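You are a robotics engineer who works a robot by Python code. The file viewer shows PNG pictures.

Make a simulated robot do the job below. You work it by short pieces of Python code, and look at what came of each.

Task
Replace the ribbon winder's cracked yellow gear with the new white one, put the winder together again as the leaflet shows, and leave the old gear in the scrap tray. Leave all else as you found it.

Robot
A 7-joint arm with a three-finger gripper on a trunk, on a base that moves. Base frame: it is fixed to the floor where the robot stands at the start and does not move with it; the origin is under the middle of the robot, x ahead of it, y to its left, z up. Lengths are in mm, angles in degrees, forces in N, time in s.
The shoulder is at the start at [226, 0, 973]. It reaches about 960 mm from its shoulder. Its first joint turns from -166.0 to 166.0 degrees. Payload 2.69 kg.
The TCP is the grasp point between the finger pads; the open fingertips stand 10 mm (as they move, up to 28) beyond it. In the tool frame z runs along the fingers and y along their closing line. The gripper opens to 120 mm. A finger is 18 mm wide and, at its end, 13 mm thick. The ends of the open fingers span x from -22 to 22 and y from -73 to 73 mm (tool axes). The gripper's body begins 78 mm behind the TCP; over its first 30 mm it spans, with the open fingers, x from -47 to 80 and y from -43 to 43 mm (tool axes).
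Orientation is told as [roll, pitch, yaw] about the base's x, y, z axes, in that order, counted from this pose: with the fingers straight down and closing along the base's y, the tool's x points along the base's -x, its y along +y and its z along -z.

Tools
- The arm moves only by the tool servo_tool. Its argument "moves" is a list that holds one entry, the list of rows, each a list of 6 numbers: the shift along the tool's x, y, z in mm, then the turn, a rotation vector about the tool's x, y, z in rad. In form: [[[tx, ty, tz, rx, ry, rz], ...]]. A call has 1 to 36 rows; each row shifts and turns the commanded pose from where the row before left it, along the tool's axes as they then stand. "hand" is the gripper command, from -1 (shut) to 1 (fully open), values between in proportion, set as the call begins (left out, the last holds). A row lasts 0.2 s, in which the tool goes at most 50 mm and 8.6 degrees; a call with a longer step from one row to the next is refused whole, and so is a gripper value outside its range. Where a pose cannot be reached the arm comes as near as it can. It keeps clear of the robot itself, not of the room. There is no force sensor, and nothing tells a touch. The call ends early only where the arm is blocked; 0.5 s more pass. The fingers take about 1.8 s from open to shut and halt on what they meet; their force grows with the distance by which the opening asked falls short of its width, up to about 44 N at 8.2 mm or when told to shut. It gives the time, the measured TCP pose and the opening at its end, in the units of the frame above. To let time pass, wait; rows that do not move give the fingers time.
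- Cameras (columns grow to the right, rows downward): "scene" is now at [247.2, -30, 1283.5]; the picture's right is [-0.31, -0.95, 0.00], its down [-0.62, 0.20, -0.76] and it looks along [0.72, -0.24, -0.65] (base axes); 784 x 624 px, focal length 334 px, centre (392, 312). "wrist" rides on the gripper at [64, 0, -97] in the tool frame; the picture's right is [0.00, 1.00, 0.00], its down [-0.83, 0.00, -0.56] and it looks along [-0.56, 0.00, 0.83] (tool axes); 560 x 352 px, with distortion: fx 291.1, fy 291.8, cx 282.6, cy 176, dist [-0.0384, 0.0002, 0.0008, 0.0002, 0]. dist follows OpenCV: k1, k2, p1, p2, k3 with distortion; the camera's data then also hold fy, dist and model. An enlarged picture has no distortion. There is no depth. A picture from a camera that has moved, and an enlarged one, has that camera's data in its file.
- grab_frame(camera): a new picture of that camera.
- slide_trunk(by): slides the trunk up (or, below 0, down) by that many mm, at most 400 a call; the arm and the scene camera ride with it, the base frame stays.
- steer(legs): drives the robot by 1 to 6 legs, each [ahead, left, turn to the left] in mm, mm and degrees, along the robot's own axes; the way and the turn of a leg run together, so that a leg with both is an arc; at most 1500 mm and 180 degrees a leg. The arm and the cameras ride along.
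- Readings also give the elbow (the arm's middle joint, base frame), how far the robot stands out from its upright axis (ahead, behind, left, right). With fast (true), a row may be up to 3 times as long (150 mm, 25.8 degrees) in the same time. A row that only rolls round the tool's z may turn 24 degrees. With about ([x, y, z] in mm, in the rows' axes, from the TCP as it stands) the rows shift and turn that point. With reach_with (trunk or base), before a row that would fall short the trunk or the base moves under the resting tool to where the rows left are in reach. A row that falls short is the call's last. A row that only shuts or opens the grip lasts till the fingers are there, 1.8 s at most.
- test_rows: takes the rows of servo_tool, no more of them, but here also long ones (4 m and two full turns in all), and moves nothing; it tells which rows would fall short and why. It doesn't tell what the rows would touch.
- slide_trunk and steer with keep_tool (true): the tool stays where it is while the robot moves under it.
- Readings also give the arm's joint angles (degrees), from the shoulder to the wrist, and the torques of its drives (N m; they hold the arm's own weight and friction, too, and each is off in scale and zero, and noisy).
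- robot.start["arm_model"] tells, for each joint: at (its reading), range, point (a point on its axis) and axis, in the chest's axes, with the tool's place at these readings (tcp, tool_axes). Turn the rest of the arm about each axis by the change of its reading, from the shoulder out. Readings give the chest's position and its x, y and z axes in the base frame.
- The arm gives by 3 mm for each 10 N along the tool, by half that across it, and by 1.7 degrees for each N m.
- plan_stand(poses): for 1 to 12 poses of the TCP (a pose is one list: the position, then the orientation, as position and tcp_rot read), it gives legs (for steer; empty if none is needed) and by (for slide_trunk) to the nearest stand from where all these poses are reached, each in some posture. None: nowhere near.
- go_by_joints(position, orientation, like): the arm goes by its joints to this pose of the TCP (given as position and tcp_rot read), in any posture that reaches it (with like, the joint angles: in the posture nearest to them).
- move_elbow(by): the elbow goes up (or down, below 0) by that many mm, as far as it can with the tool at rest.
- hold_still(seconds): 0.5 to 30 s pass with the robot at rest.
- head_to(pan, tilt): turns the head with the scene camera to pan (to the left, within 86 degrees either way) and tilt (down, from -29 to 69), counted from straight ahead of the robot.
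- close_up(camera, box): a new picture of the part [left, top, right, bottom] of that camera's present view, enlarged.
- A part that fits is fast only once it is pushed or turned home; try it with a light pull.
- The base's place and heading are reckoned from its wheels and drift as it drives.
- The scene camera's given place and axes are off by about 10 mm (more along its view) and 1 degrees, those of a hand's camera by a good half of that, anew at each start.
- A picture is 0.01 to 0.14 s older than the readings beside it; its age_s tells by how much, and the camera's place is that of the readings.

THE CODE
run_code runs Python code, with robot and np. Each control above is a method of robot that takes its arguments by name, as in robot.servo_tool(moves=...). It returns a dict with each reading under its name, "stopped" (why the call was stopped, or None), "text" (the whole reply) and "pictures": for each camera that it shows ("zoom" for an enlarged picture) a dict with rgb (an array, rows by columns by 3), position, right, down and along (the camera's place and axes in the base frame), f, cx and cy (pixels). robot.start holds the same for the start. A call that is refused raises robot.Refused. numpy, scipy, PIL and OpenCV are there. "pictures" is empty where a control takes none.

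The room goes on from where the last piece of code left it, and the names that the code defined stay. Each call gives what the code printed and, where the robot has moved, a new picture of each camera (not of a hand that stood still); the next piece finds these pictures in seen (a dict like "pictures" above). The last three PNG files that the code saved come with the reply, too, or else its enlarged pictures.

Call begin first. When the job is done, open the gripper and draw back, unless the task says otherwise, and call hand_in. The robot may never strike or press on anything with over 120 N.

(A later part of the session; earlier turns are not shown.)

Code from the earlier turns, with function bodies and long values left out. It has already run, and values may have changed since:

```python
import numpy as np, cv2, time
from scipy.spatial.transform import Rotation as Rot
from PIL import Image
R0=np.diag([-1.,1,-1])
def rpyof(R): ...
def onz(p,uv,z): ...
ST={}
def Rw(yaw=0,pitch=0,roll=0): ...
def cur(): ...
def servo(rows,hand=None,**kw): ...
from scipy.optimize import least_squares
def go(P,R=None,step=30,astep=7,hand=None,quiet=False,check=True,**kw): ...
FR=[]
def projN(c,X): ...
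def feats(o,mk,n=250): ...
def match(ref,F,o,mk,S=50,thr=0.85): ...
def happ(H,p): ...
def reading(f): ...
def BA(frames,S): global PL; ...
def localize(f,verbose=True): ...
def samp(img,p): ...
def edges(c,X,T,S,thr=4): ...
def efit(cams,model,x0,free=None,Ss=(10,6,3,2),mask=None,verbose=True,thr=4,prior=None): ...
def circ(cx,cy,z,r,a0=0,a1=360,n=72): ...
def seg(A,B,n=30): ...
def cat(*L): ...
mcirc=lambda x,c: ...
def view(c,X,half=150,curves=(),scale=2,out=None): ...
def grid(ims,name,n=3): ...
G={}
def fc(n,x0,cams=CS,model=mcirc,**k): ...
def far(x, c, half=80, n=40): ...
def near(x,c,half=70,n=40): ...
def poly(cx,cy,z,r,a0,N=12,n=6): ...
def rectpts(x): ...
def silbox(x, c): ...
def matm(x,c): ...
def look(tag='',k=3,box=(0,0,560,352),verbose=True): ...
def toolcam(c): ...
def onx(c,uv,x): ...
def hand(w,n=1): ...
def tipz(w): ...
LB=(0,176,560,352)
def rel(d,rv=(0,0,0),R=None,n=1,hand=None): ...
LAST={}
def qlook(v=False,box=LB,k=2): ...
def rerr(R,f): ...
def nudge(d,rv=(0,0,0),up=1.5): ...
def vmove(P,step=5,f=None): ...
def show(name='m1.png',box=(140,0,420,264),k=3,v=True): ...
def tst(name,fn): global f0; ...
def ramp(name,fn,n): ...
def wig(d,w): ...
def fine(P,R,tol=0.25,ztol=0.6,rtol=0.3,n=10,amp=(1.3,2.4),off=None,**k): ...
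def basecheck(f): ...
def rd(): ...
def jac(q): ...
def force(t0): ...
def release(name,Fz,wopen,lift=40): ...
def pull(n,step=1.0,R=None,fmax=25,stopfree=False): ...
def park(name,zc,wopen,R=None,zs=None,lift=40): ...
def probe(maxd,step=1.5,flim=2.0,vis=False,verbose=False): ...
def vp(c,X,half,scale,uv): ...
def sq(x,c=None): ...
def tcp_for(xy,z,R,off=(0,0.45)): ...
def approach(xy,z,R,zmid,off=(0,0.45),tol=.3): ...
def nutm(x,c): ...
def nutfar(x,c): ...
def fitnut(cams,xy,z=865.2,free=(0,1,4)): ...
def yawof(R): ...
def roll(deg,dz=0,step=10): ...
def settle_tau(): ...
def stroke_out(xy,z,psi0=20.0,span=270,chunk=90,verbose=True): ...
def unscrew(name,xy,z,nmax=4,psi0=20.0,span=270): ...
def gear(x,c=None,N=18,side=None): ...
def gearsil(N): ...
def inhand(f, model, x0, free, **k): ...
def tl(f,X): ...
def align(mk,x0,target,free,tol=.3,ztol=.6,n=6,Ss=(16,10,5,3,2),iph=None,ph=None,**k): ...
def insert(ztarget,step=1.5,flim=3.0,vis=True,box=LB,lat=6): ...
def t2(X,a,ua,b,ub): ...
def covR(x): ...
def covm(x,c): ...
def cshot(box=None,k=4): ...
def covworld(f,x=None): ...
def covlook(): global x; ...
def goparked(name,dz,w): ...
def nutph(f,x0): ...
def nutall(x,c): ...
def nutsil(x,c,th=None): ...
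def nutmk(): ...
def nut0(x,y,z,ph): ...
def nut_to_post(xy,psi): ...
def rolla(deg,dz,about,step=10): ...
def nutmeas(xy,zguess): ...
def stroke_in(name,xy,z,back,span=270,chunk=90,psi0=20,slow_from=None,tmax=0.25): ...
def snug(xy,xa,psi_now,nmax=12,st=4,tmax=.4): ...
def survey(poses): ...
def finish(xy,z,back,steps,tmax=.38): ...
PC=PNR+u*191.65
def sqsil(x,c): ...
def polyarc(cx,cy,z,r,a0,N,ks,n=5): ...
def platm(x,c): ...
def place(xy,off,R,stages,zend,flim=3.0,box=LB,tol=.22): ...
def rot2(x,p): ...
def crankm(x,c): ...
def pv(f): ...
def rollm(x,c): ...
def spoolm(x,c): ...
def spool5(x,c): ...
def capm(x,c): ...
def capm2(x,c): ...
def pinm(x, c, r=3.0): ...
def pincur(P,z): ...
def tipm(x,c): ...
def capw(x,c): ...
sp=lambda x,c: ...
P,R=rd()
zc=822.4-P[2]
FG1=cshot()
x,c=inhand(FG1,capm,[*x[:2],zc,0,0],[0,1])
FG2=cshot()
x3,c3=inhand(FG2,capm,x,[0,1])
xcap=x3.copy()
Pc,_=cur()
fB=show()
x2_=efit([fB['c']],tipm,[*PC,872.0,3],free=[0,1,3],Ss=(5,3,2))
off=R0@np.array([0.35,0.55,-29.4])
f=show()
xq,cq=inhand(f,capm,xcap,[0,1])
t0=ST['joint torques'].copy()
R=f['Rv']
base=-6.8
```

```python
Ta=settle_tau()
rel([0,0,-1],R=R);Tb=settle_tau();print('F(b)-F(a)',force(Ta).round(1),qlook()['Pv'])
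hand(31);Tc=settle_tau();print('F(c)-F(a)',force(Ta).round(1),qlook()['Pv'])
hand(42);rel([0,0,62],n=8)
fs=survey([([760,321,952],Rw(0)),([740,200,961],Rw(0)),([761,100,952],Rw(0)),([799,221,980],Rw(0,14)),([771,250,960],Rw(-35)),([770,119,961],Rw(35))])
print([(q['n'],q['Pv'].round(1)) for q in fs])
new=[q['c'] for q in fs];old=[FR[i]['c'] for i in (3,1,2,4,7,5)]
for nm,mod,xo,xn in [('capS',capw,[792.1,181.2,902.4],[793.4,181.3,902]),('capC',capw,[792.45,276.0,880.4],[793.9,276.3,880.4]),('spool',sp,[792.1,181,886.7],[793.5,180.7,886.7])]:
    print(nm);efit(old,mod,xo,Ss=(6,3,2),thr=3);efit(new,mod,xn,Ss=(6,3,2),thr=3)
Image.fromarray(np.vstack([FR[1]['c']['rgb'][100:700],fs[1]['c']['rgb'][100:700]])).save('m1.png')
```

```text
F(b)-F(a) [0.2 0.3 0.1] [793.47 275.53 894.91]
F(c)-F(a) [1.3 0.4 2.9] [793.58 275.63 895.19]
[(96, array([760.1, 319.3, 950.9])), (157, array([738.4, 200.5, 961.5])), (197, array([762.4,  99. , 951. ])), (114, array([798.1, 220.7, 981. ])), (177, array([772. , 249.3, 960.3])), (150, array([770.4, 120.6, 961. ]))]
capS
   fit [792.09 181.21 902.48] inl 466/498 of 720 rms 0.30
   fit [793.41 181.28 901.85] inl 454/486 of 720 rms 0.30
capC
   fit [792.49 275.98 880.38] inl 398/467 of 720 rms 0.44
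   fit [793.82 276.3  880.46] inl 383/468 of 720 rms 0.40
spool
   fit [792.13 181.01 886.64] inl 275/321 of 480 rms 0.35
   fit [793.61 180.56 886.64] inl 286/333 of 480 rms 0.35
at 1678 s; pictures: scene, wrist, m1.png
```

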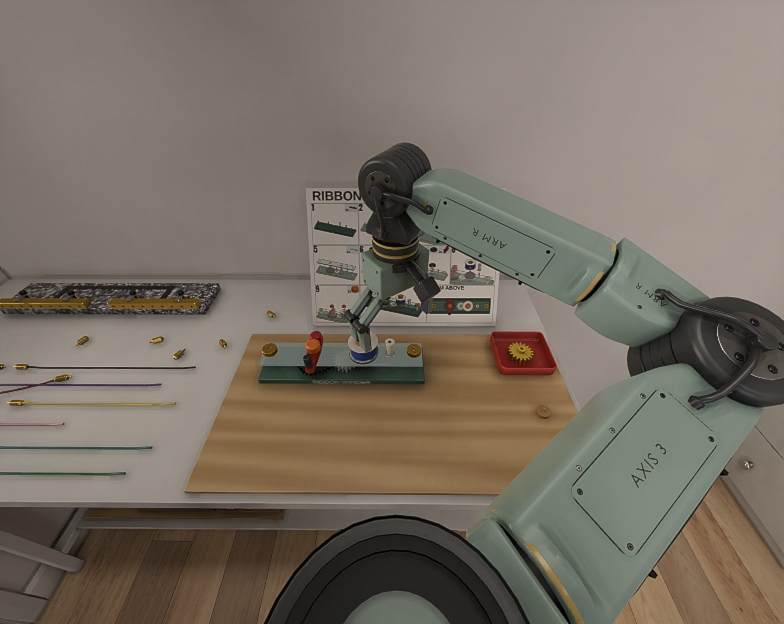

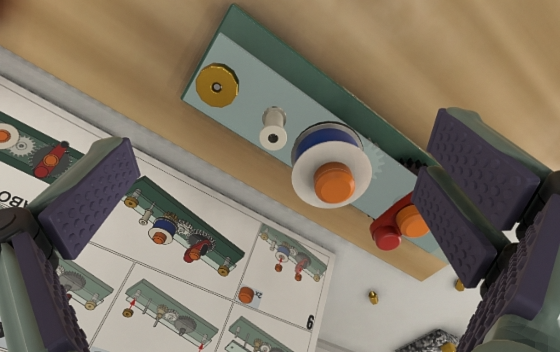

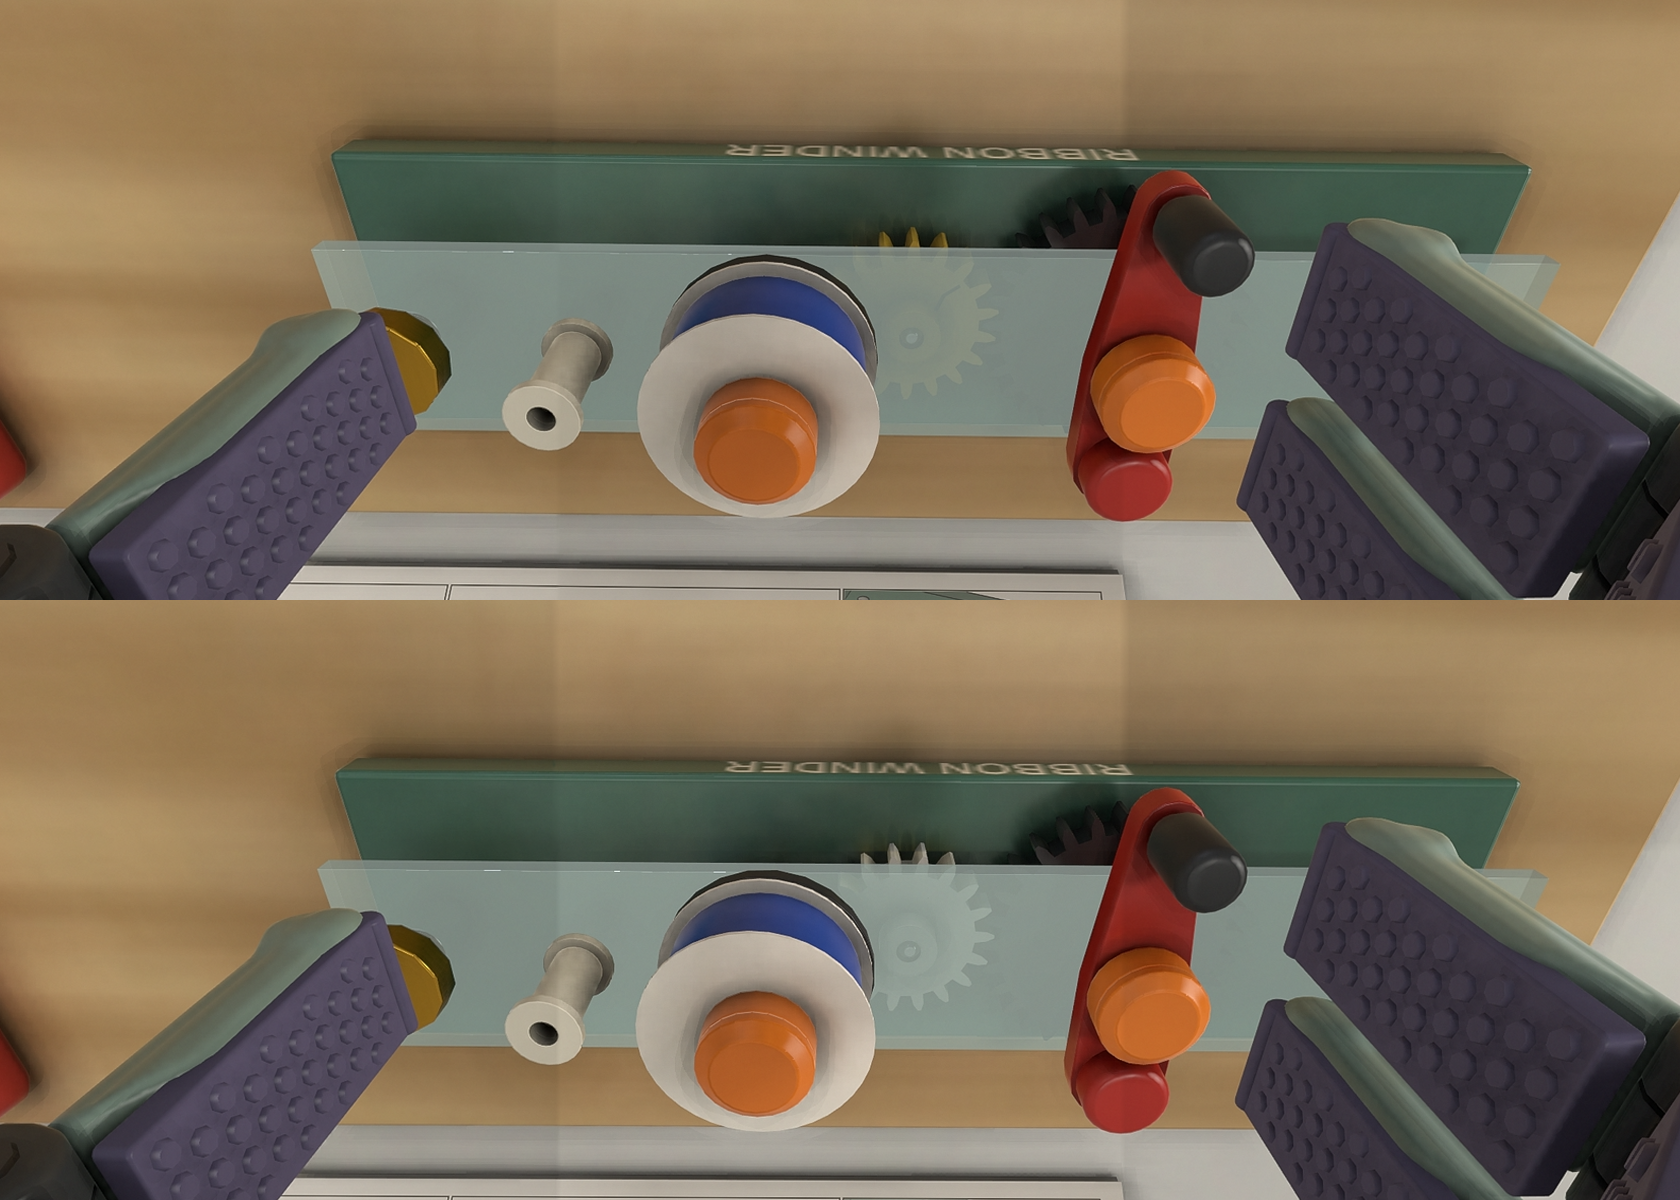

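```python
print({k:np.round(v,1) for k,v in G.items() if 'nob' in k or 'rank' in k})
ims=[view(c,[745,277,885],half=110,scale=2) for c in new]
grid(ims,'m1.png',n=3)
```

```text
{'crankHole': array([792.4, 276. , 863.6,   6.8,  -0.3])}
at 1678 s; pictures: m1.png
```

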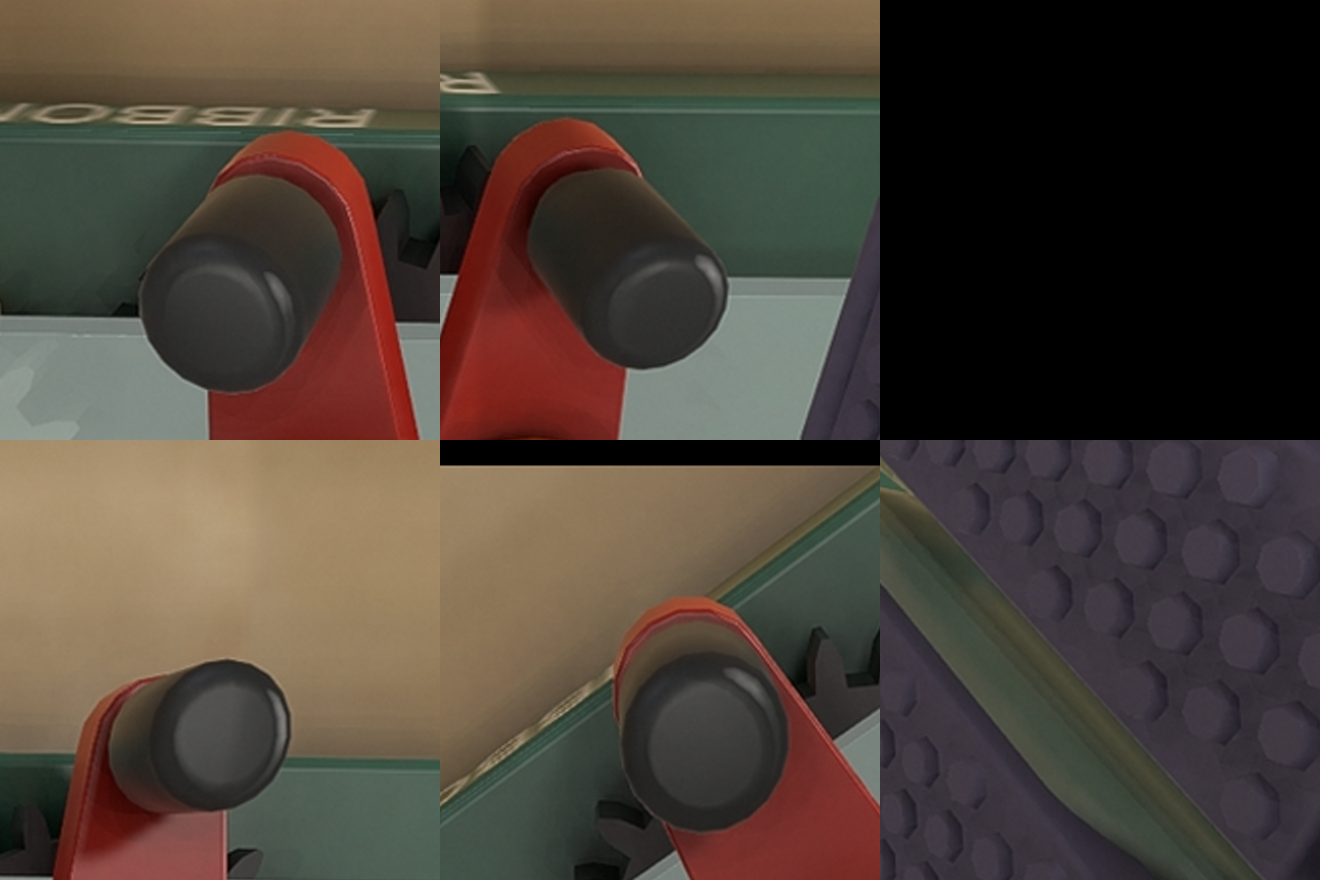

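```python
kn=lambda x,c: far(x,c,85,40)
xk=efit([new[i] for i in (0,1,3,4)],kn,[746.5,277,889,8.5],Ss=(25,16,10,6,3,2),thr=4)
grid([view(new[i],xk[:3],half=110,scale=2,curves=[kn(xk,new[i])]) for i in (0,1,3,4)],'m2.png',n=4)
go([xk[0],xk[1]-.5,958],Rw(0),quiet=True,hand=27/60-1)
f=qlook(v=True)
```

```text
fit [752.42 276.74 889.26   7.1 ] inl 133/140 of 160 rms 0.29
  vis [752.2  274.93 958.45] [ 0.08 -0.01  0.09] n 118 rms 0.04 vis-read [-0.14 -0.35 -0.54] w 27.1
at 1680 s; pictures: scene, wrist, m2.png
```

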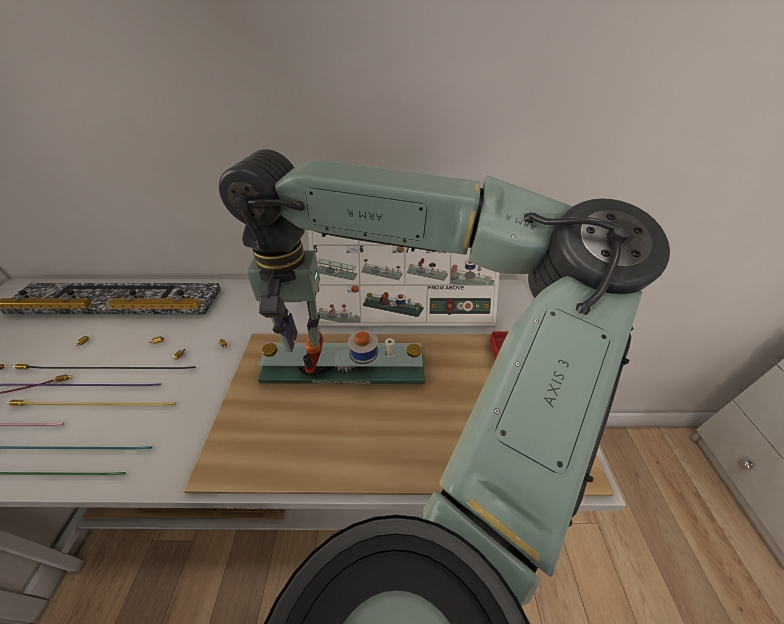

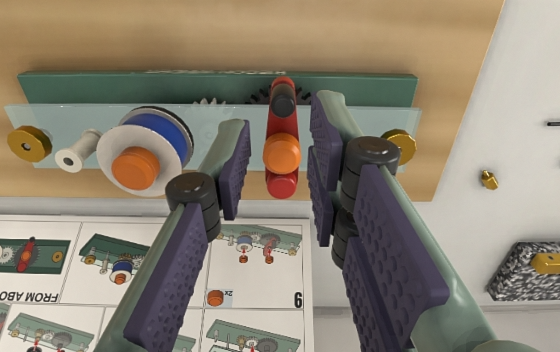

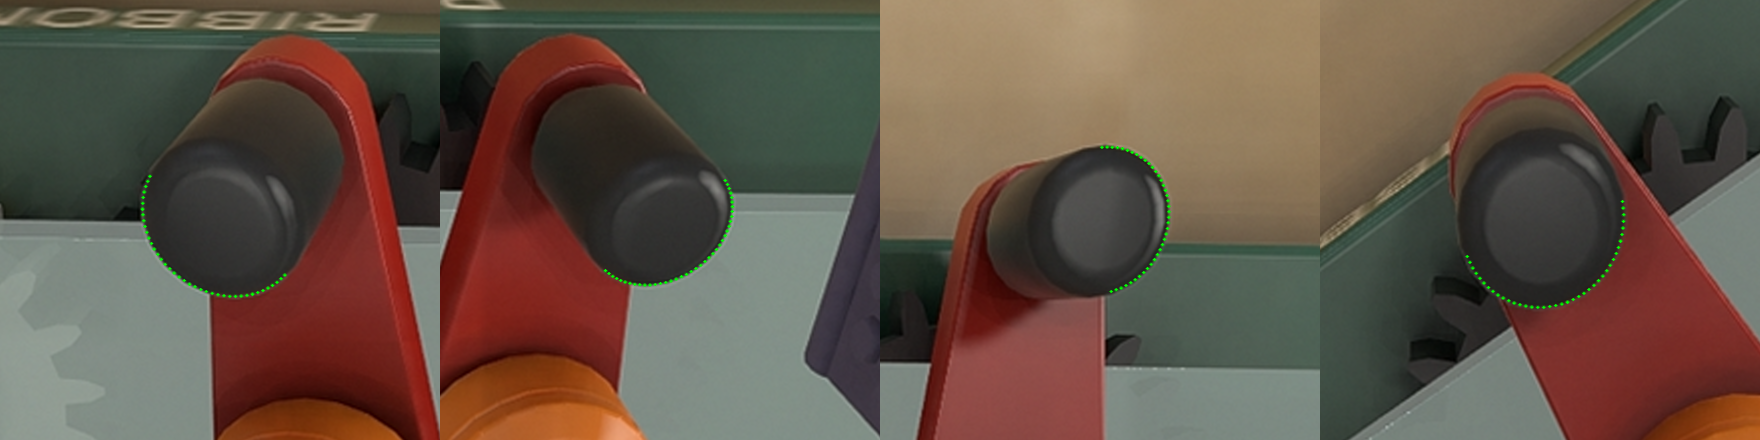

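```python
rel(np.array([752.4,276.2,920])-f['Pv'],n=5)
f=qlook(v=True);rel(np.array([752.4,276.2,909])-f['Pv'],n=2)
def facets(c,ctr,r,a0,a1):
    X,T=circ(ctr[0],ctr[1],ctr[2],r,a0,a1,240);q,nn,ok=edges(c,X,T,5,3)
    Wp=np.array([onz(c,u,ctr[2]) for u in q[ok]]) if False else None
    p=projN(c,X)[0];X2=circ(ctr[0],ctr[1],ctr[2],r+1,a0,a1,240)[0];s=((projN(c,X2)[0]-p)*nn).sum(1)
    dr=((q-p)*nn).sum(1)/s;a=np.radians(np.linspace(a0,a1,240))
    out=[]
    for N in range(12,41):
        A=np.c_[np.ones(240),np.cos(a),np.sin(a),np.cos(2*a),np.sin(2*a),np.cos(N*a),np.sin(N*a)][ok]
        s_=least_squares(lambda k:A@k-dr[ok],np.zeros(7),loss='cauchy',f_scale=.05);k=s_.x
        out.append((np.hypot(k[5],k[6]),N,np.degrees(np.arctan2(k[6],k[5]))/N))
    return out
f=show('m1.png',box=(0,0,420,264));T0=ST['joint torques'].copy()
o=facets(f['c'],[793.6,180.56,886.64],28.02,60,260);print(sorted(o)[-3:])
CK=[f]
```

```text
vis [752.24 276.03 920.57] [ 0.07 -0.01  0.12] n 73 rms 0.03 vis-read [-0.46 -1.05  0.26] w 27.1
  vis [752.48 275.92 908.63] [ 0.07 -0.    0.11] n 65 rms 0.04 vis-read [ 0.38 -0.3  -0.62] w 27.1
[(np.float64(0.24718665232498674), 36, np.float64(4.648932481732597)), (np.float64(0.2589684220431092), 13, np.float64(-6.997594279772698)), (np.float64(0.500617169200032), 24, np.float64(7.374396873396258))]
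at 1683 s; pictures: scene, wrist, m1.png
```

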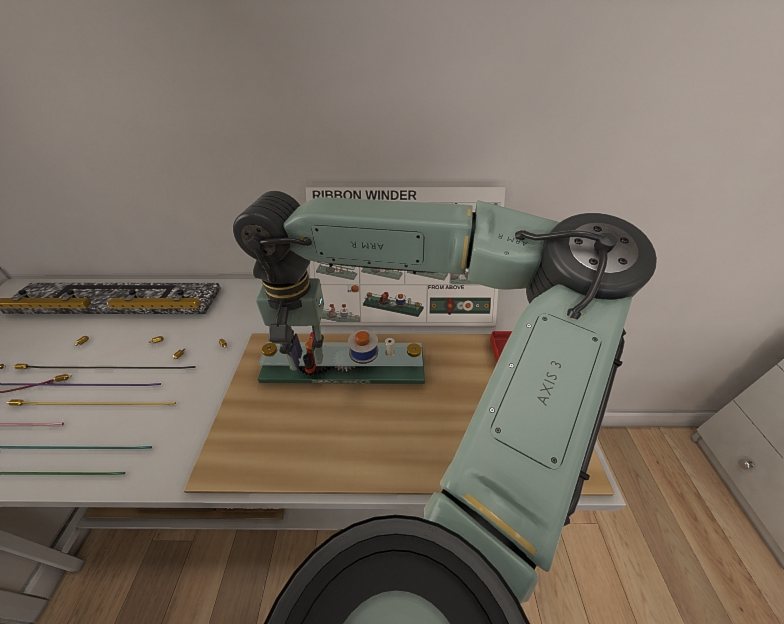

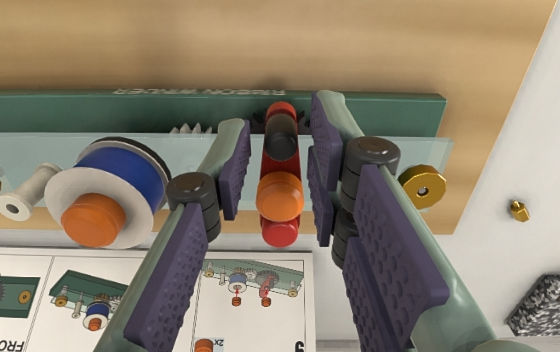

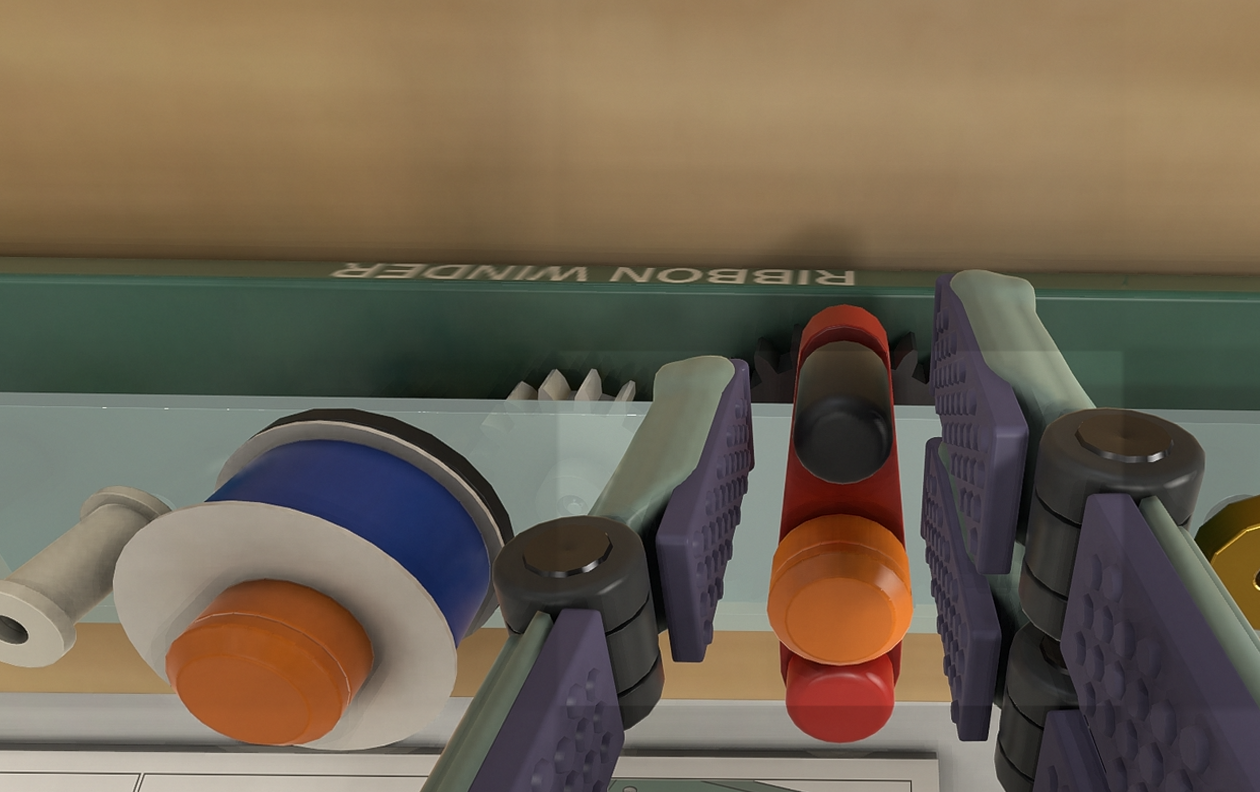

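```python
def knobxy(f,y0):
    x=efit([f['c']],kn,[752.6,y0,889.26,7.1],free=[0,1],Ss=(16,10,5,3,2),verbose=False);return x[:2]
R=f['Rv'];ky=276.7
rel([0,-4,0],R=R);T0=settle_tau()
for i in range(8):
    rel([0,-1.5,0],R=R);F=force(T0);g=look(k=3,box=(0,0,560,352),verbose=False);CK.append(g)
    k_=knobxy(g,ky);ky=k_[1]
    print(i,g['Pv'].round(1),'F',F.round(1),'knob',k_.round(2),'ang %.1f'%np.degrees(np.arctan2(276.3-k_[1],793.85-k_[0])))
    if np.abs(F[:2]).max()>4: break
```

```text
0 [752.5 270.4 908.6] F [ 0.7 -0.1  0.6] knob [752.61 276.62] ang -0.4
1 [752.5 269.  908.6] F [0.2 0.6 0.6] knob [752.71 276.4 ] ang -0.1
2 [752.5 267.6 908.5] F [0.5 0.1 0.6] knob [752.76 275.16] ang 1.6
3 [753.6 265.6 908.6] F [0.7 0.1 0.3] knob [753.14 272.59] ang 5.2
4 [753.1 264.1 908.5] F [-0.6 -0.1  2.2] knob [753.12 271.58] ang 6.6
5 [753.  263.1 908.4] F [ 0.6 -0.   0.9] knob [753.06 270.62] ang 7.9
6 [753.  261.2 908.4] F [ 0.5 -0.2  0.4] knob [753.15 268.58] ang 10.7
7 [753.  260.1 908.4] F [0.6 0.  0.6] knob [753.26 267.64] ang 12.0
at 1693 s; pictures: scene, wrist, 5724_zoom.png, 5725_zoom.png, 5726_zoom.png
```

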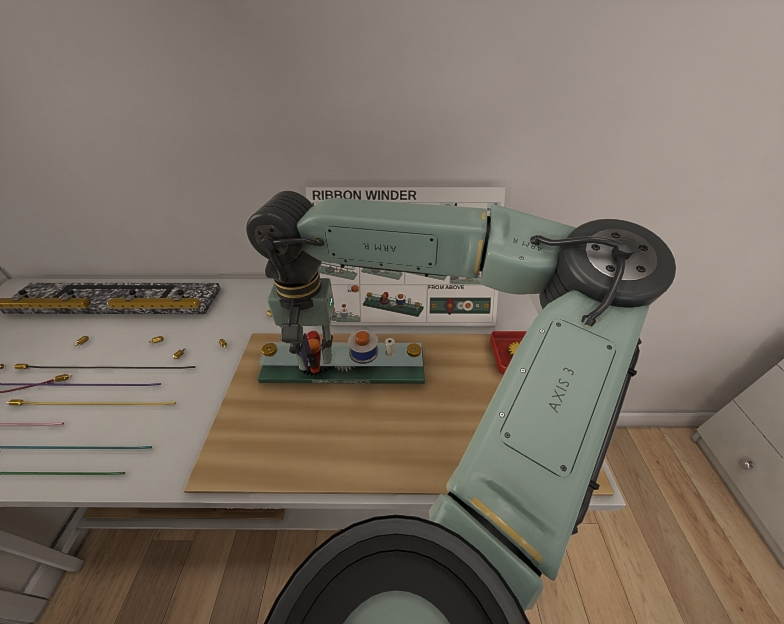

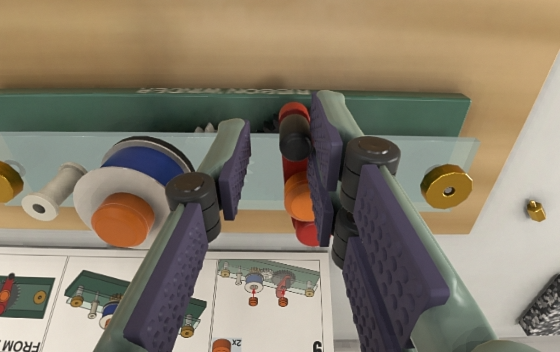

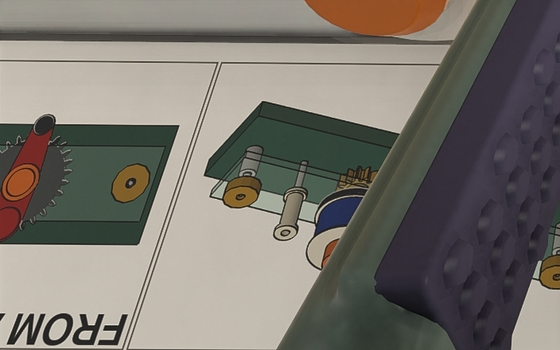

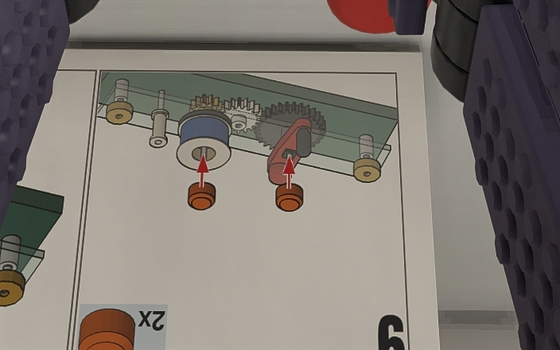

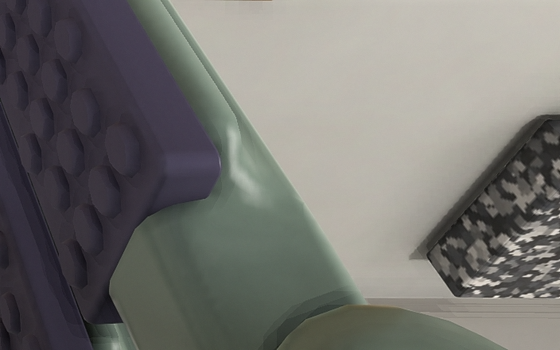

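```python
def rim(c,ctr,r,a0,a1,S=4):
    n=240;X,T=circ(ctr[0],ctr[1],ctr[2],r,a0,a1,n);q,nn,ok=edges(c,X,T,S,3)
    p=projN(c,X)[0];X2=circ(ctr[0],ctr[1],ctr[2],r+1,a0,a1,n)[0];s=((projN(c,X2)[0]-p)*nn).sum(1)
    return np.radians(np.linspace(a0,a1,n)),((q-p)*nn).sum(1)/s,ok
def fph(a,dr,ok,N):
    am=a-a.mean();A=np.c_[np.ones(len(a)),am,am**2,am**3,np.cos(N*a),np.sin(N*a)][ok]
    k=least_squares(lambda k:A@k-dr[ok],np.zeros(6),loss='cauchy',f_scale=.05).x
    return np.hypot(k[4],k[5]),np.degrees(np.arctan2(k[5],k[4]))/N
for nm,ctr,r,a0,a1 in [('spool top',[793.6,180.56,886.64],28.02,100,185),('platter',[793.5,181.1,855],29.3,110,200)]:
    c=CK[0]['c'];x=efit([c],lambda x,c:circ(*x[:4],a0,a1,40),[*ctr,r],free=[3],Ss=(10,6,3,2));r=x[3]
    D=[rim(g['c'],ctr,r,a0,a1) for g in CK]
    amp={N:np.mean([fph(*d,N)[0] for d in D]) for N in range(14,42,2)};N=max(amp,key=amp.get)
    print(nm,N,{k:round(v,3) for k,v in amp.items()})
    print([tuple(np.round(fph(*d,N),2).tolist()) for d in D])
grid([view(g['c'],[793.5,181,872],half=230,scale=1) for g in [CK[0],CK[4],CK[6],CK[8]]],'m1.png',n=4)
```

```text
fit [793.6  180.56 886.64  28.75] inl 31/34 of 40 rms 0.40
spool top 14 {14: np.float64(0.15), 16: np.float64(0.105), 18: np.float64(0.079), 20: np.float64(0.09), 22: np.float64(0.061), 24: np.float64(0.082), 26: np.float64(0.11), 28: np.float64(0.082), 30: np.float64(0.053), 32: np.float64(0.038), 34: np.float64(0.062), 36: np.float64(0.056), 38: np.float64(0.068), 40: np.float64(0.06)}
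[(0.1, 1.01), (0.1, 0.7), (0.1, 1.22), (0.1, 0.87), (0.1, 2.24), (0.14, 8.54), (0.15, 10.45), (0.29, -9.07), (0.26, 11.3)]
   fit [793.5  181.1  855.    29.09] inl 24/27 of 40 rms 0.42
platter 16 {14: np.float64(0.117), 16: np.float64(0.225), 18: np.float64(0.217), 20: np.float64(0.149), 22: np.float64(0.117), 24: np.float64(0.154), 26: np.float64(0.119), 28: np.float64(0.1), 30: np.float64(0.101), 32: np.float64(0.071), 34: np.float64(0.06), 36: np.float64(0.052), 38: np.float64(0.071), 40: np.float64(0.087)}
[(0.28, -2.94), (0.05, 6.21), (0.29, -2.74), (0.27, -2.68), (0.28, -2.61), (0.29, -2.72), (0.29, -2.64), (0.06, 7.22), (0.21, -2.16)]
at 1693 s; pictures: m1.png
```

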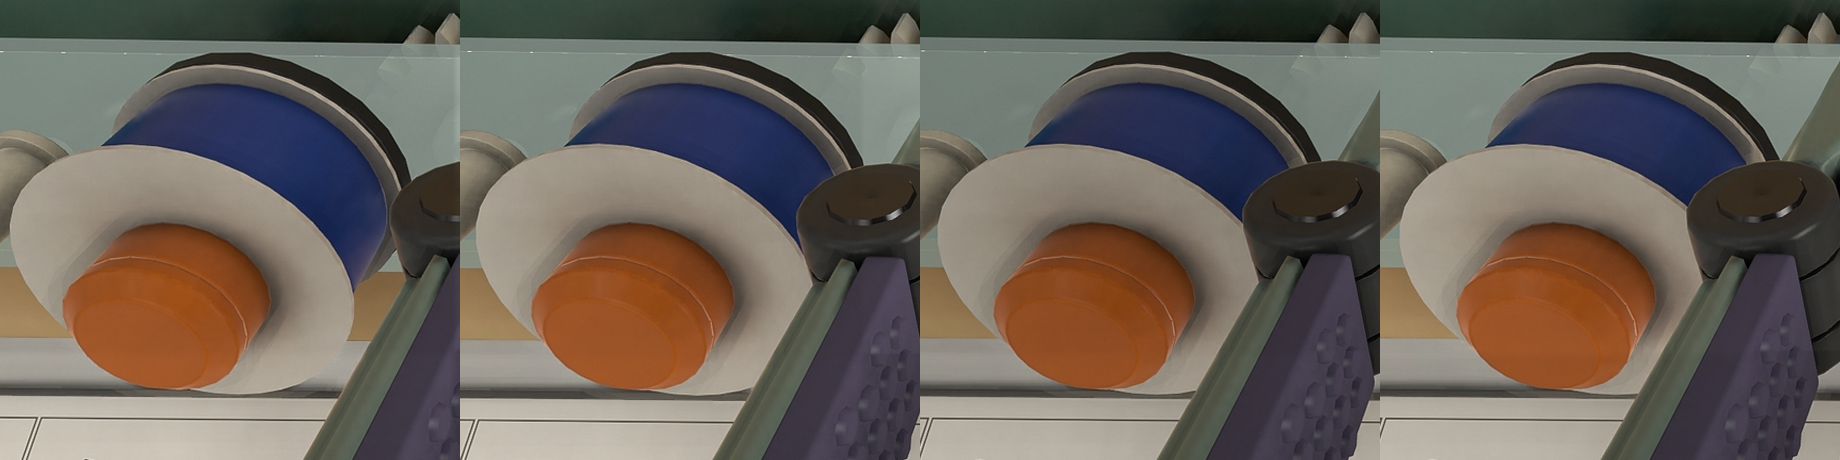

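```python
rel([0,0,2.5],R=R)
CK2=[CK[-1]];ang=12.0;yaw=0
Cx=np.array([793.85,276.3])
def knobang(f,a0):
    p=Cx+41.4*np.array([-np.cos(np.radians(a0)),-np.sin(np.radians(a0))])
    x=efit([f['c']],kn,[*p,889.26,7.1],free=[0,1],Ss=(16,10,5,3,2),verbose=False);return np.degrees(np.arctan2(Cx[1]-x[1],Cx[0]-x[0]))
def arcstep(d):
    g=LAST['g'];P,Rr=g['Pv'],g['Rv'];Q=Rot.from_euler('z',d,degrees=True).as_matrix()
    C3=np.array([*Cx,P[2]]);dP=Q@(P-C3)+C3-P
    servo([list(map(float,Rr.T@dP))+list(map(float,Rr.T@np.radians([0,0,d])))])
LAST['g']=look(k=3,box=(0,0,560,352),verbose=False);T0=settle_tau()
for i in range(10):
    arcstep(2.0);F=force(T0);T0=ST['joint torques'].copy()
    g=look(k=3,box=(0,0,560,352),verbose=False);LAST['g']=g;CK2.append(g);ang=knobang(g,ang+2)
    print(i,g['Pv'].round(1),'yaw %.1f'%yawof(g['Rv']),'n',g['n'],'dF',F.round(1),'ang %.1f'%ang)
    if np.abs(F[:2]).max()>3: break
def unwrap(c,ctr,r0,r1,a0,a1):
    a=np.radians(np.linspace(a0,a1,900));r=np.linspace(r1,r0,70);A,Rr=np.meshgrid(a,r)
    X=np.c_[ctr[0]+(Rr*np.cos(A)).ravel(),ctr[1]+(Rr*np.sin(A)).ravel(),np.full(A.size,ctr[2])]
    p=projN(c,X).reshape(*A.shape,2).astype(np.float32);return cv2.remap(c['rgb'],p[...,0],p[...,1],cv2.INTER_CUBIC)
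L=[CK[0]]+CK2
Image.fromarray(np.vstack([np.hstack([unwrap(g['c'],[793.5,181.1,855],27.8,30.3,130,230),unwrap(g['c'],[793.6,180.56,886.64],27,29.5,150,270)]) for g in L])).save('m1.png')
```

```text
0 [753.4 258.6 911.3] yaw 1.9 n 67 dF [-0.9 -1.3  0.2] ang 14.5
1 [754.2 256.7 911.6] yaw 3.9 n 69 dF [-0.3  1.3  0.1] ang 16.8
2 [755.1 255.8 911.7] yaw 5.9 n 66 dF [0.2 0.6 0.2] ang 18.3
3 [756.1 253.9 910.8] yaw 7.9 n 66 dF [-0.  -0.2 -0.4] ang 21.2
4 [756.8 252.9 910.9] yaw 9.9 n 69 dF [ 1.1  0.2 -0.6] ang 22.8
5 [757.6 252.  911. ] yaw 11.9 n 71 dF [-1.2 -1.1  0.8] ang 24.2
6 [758.6 250.  911.1] yaw 13.9 n 75 dF [ 0.6  0.8 -0.2] ang 27.2
7 [758.6 249.1 911. ] yaw 15.9 n 67 dF [ 1.9  0.4 -0.3] ang 28.1
8 [759.7 247.9 910.8] yaw 18.0 n 62 dF [-1.9  0.7 -0.5] ang 30.0
9 [760.8 247.  911. ] yaw 20.0 n 57 dF [ 0.7 -1.6 -0. ] ang 31.8
at 1704 s; pictures: scene, wrist, m1.png
```

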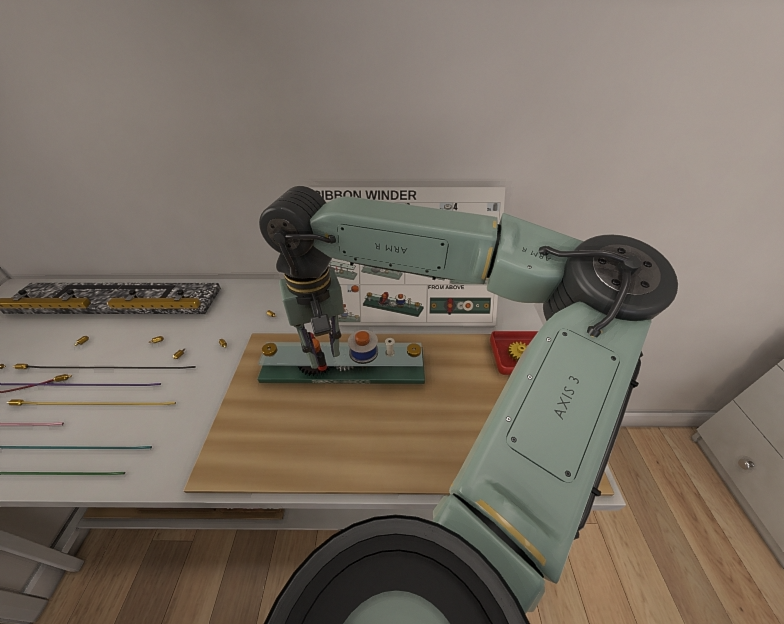

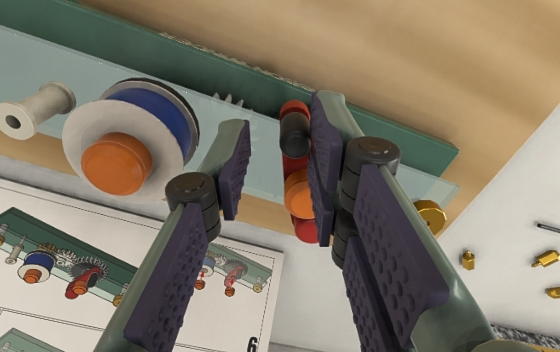

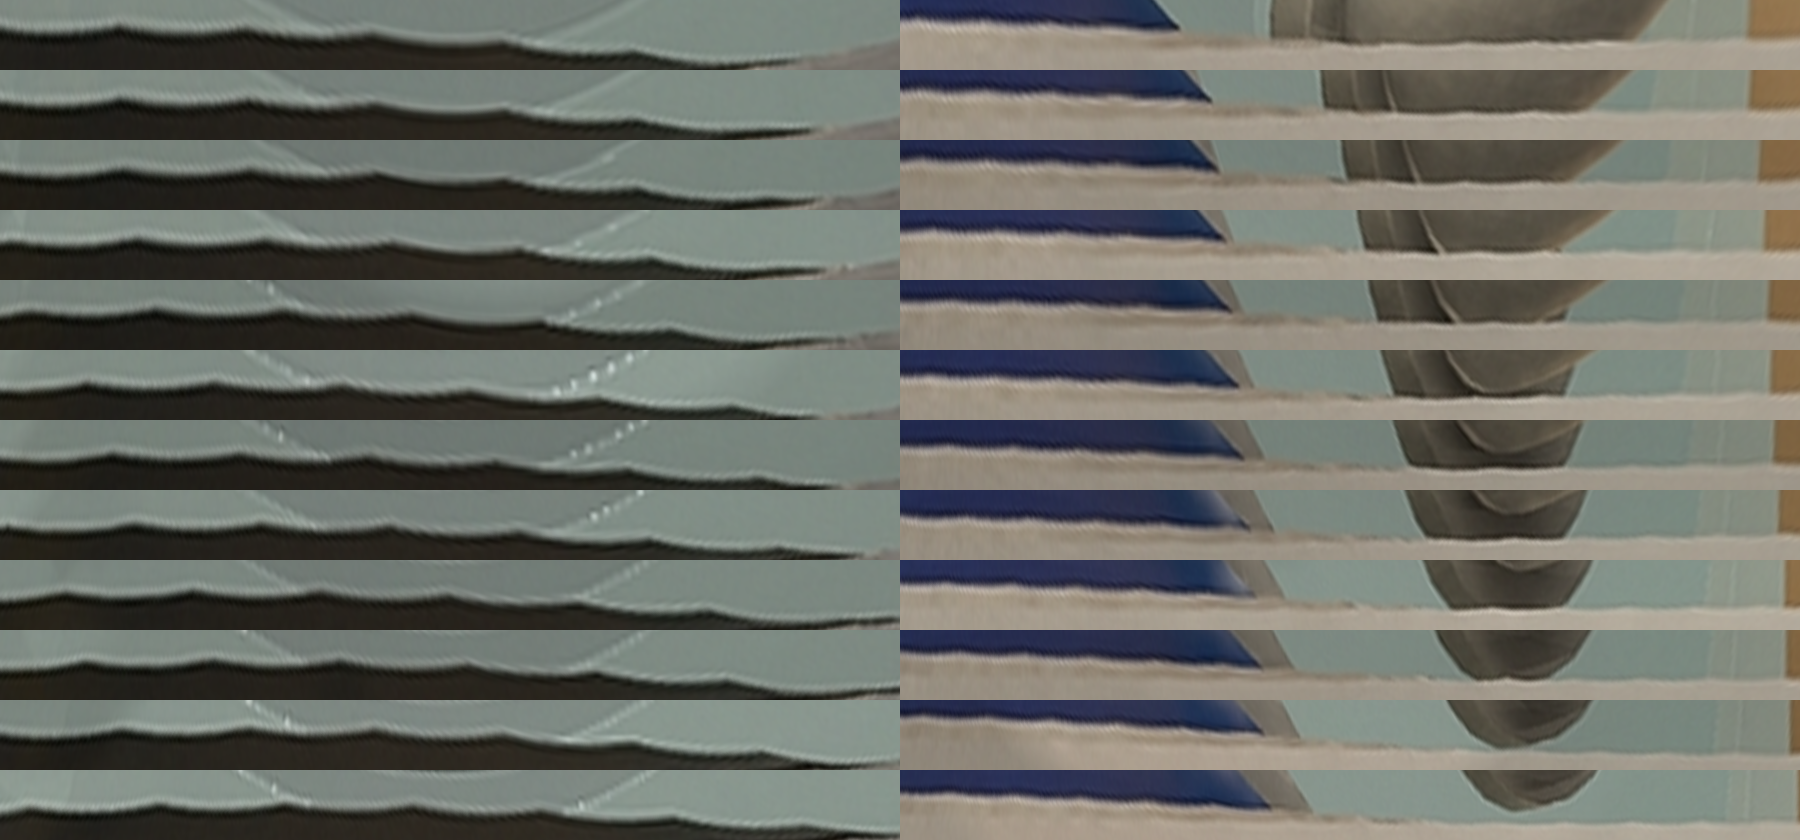

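```python
def ridge(c,ctr,r0,r1,a0,a1,sign):
    im=cv2.GaussianBlur(unwrap(c,ctr,r0,r1,a0,a1).astype(np.float32)[...,0],(0,0),3);g=sign*np.gradient(im,axis=0)
    i=g[3:-3].argmax(0)+3;j=np.arange(g.shape[1]);y0,y1,y2=g[i-1,j],g[i,j],g[i+1,j];s=i+0.5*(y0-y2)/(y0-2*y1+y2-1e-9)
    return np.radians(np.linspace(a0,a1,900)),r1-(r1-r0)*s/69,np.ones(900,bool)
for nm,ctr,r0,r1,a0,a1,sg in [('platter',[793.5,181.1,855],27.8,30.3,132,195,-1),('spool top',[793.6,180.56,886.64],27.6,30,112,178,1),('spool low',[793.6,180.56,858.4],26.8,29.2,125,190,1)]:
    D=[ridge(g['c'],ctr,r0,r1,a0,a1,sg) for g in L]
    amp={N:np.mean([fph(*d,N)[0] for d in D]) for N in range(20,64,2)};N=max(amp,key=amp.get)
    print(nm,N,{k:round(float(v),3) for k,v in amp.items()})
    ph=np.array([fph(*d,N)[1] for d in D]);print('  phase',(np.unwrap(ph*N,period=360)/N-ph[0]).round(1))
Image.fromarray(np.vstack([np.hstack([unwrap(g['c'],[793.6,180.56,858.4],26.8,29.2,125,190),unwrap(g['c'],[793.6,180.56,886.64],27.6,30,112,178)]) for g in L])).save('m1.png')
```

```text
platter 26 {20: 0.015, 22: 0.053, 24: 0.084, 26: 0.09, 28: 0.066, 30: 0.027, 32: 0.018, 34: 0.026, 36: 0.009, 38: 0.014, 40: 0.015, 42: 0.012, 44: 0.025, 46: 0.03, 48: 0.02, 50: 0.031, 52: 0.034, 54: 0.017, 56: 0.019, 58: 0.02, 60: 0.013, 62: 0.009}
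  phase [ 0.   0.3  0.4  2.1  4.2 10.6 13.2 15.7 22.  24.2 28.  32. ]
spool top 42 {20: 0.003, 22: 0.004, 24: 0.004, 26: 0.004, 28: 0.005, 30: 0.004, 32: 0.007, 34: 0.008, 36: 0.004, 38: 0.018, 40: 0.03, 42: 0.034, 44: 0.025, 46: 0.011, 48: 0.006, 50: 0.008, 52: 0.005, 54: 0.005, 56: 0.004, 58: 0.003, 60: 0.004, 62: 0.003}
  phase [ 0.   0.3  0.5  2.   3.9  1.4  3.9  6.   3.6  5.5  9.2 12.9]
spool low 40 {20: 0.005, 22: 0.005, 24: 0.005, 26: 0.008, 28: 0.007, 30: 0.005, 32: 0.01, 34: 0.008, 36: 0.009, 38: 0.026, 40: 0.035, 42: 0.033, 44: 0.019, 46: 0.004, 48: 0.008, 50: 0.006, 52: 0.004, 54: 0.005, 56: 0.003, 58: 0.005, 60: 0.005, 62: 0.004}
  phase [ 0.   0.2  0.3  1.8  4.   0.9  3.7  6.3  3.4  5.5  9.2 13.1]
at 1704 s; pictures: m1.png
```

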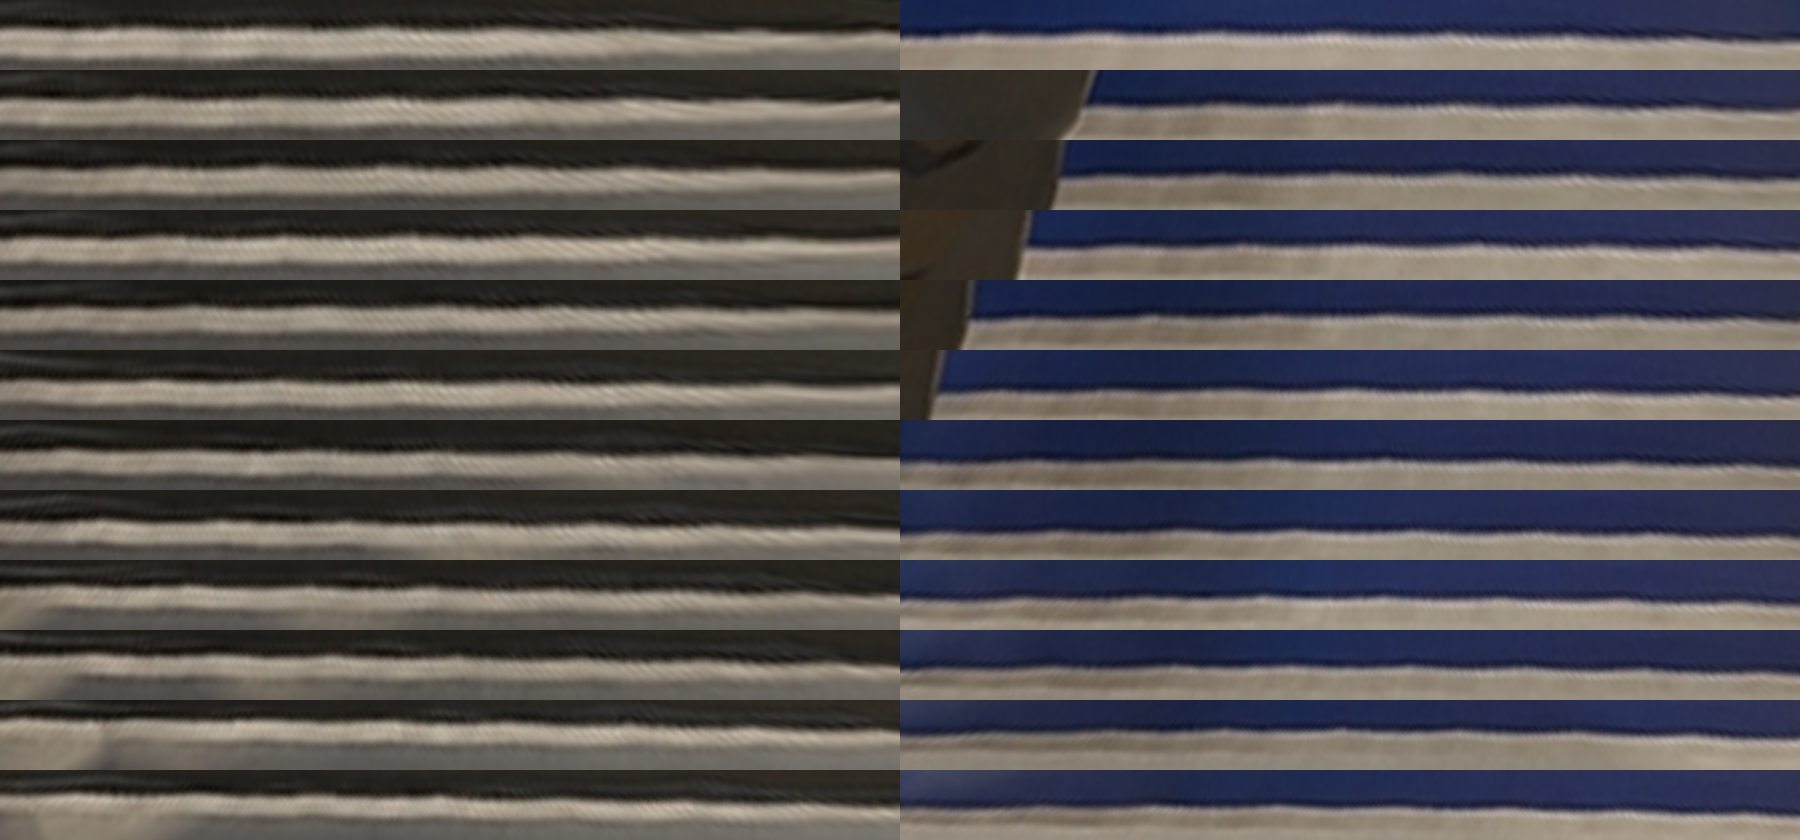

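```python
for i in range(20):
    d=-5.0 if ang>8 else -max(1.2,min(3.0,ang+0.3))
    arcstep(d);F=force(T0);T0=ST['joint torques'].copy()
    g=look(k=3,box=(0,0,560,352),verbose=False);LAST['g']=g;FR.pop()
    P=g['Pv'];ta=np.degrees(np.arctan2(Cx[1]-P[1],Cx[0]-P[0]))
    ang=knobang(g,min(ang,ta+8.0))
    print(i,P.round(1),'yaw %.1f'%yawof(g['Rv']),'n',g['n'],'dF',F.round(1),'tool ang %.1f knob %.1f'%(ta,ang))
    if np.abs(F[:2]).max()>4 or ang<0.5 or ta<-10: break
```

```text
0 [758.4 249.4 911. ] yaw 15.1 n 69 dF [ 1.1 -0.1 -0.1] tool ang 37.2 knob 30.3
1 [756.5 252.8 911.1] yaw 9.8 n 68 dF [-0.4  0.4  0.7] tool ang 32.2 knob 30.3
2 [755.  256.6 911.1] yaw 5.1 n 68 dF [-1.1 -0.2  0.4] tool ang 26.9 knob 30.3
3 [753.  259.9 911.1] yaw 0.1 n 68 dF [ 0.7  0.3 -0.6] tool ang 21.8 knob 30.2
4 [751.9 263.2 911.2] yaw -5.1 n 67 dF [-1.1 -0.5  1. ] tool ang 17.4 knob 27.4
5 [750.8 266.8 911.1] yaw -10.1 n 81 dF [-0.6  0.9  0. ] tool ang 12.5 knob 22.0
6 [749.7 270.6 911. ] yaw -15.1 n 74 dF [ 1.2  0.3 -0.5] tool ang 7.3 knob 17.5
7 [749.6 274.9 911.2] yaw -19.9 n 60 dF [ 0.1  0.1 -0.5] tool ang 1.9 knob 12.1
8 [749.7 278.6 911.3] yaw -24.8 n 51 dF [-0.6 -1.4 -0.2] tool ang -3.0 knob 7.8
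9 [749.6 280.6 911.4] yaw -27.8 n 50 dF [-0.1 -0.1  0.4] tool ang -5.5 knob 5.4
10 [750.4 283.5 911.3] yaw -30.8 n 43 dF [-1.  -0.6  0.5] tool ang -9.4 knob 1.5
11 [750.2 284.7 911. ] yaw -32.8 n 40 dF [ 1.1 -0.6 -1.7] tool ang -10.8 knob -0.0
at 1717 s; pictures: scene, wrist, 5980_zoom.png, 5981_zoom.png, 5982_zoom.png
```

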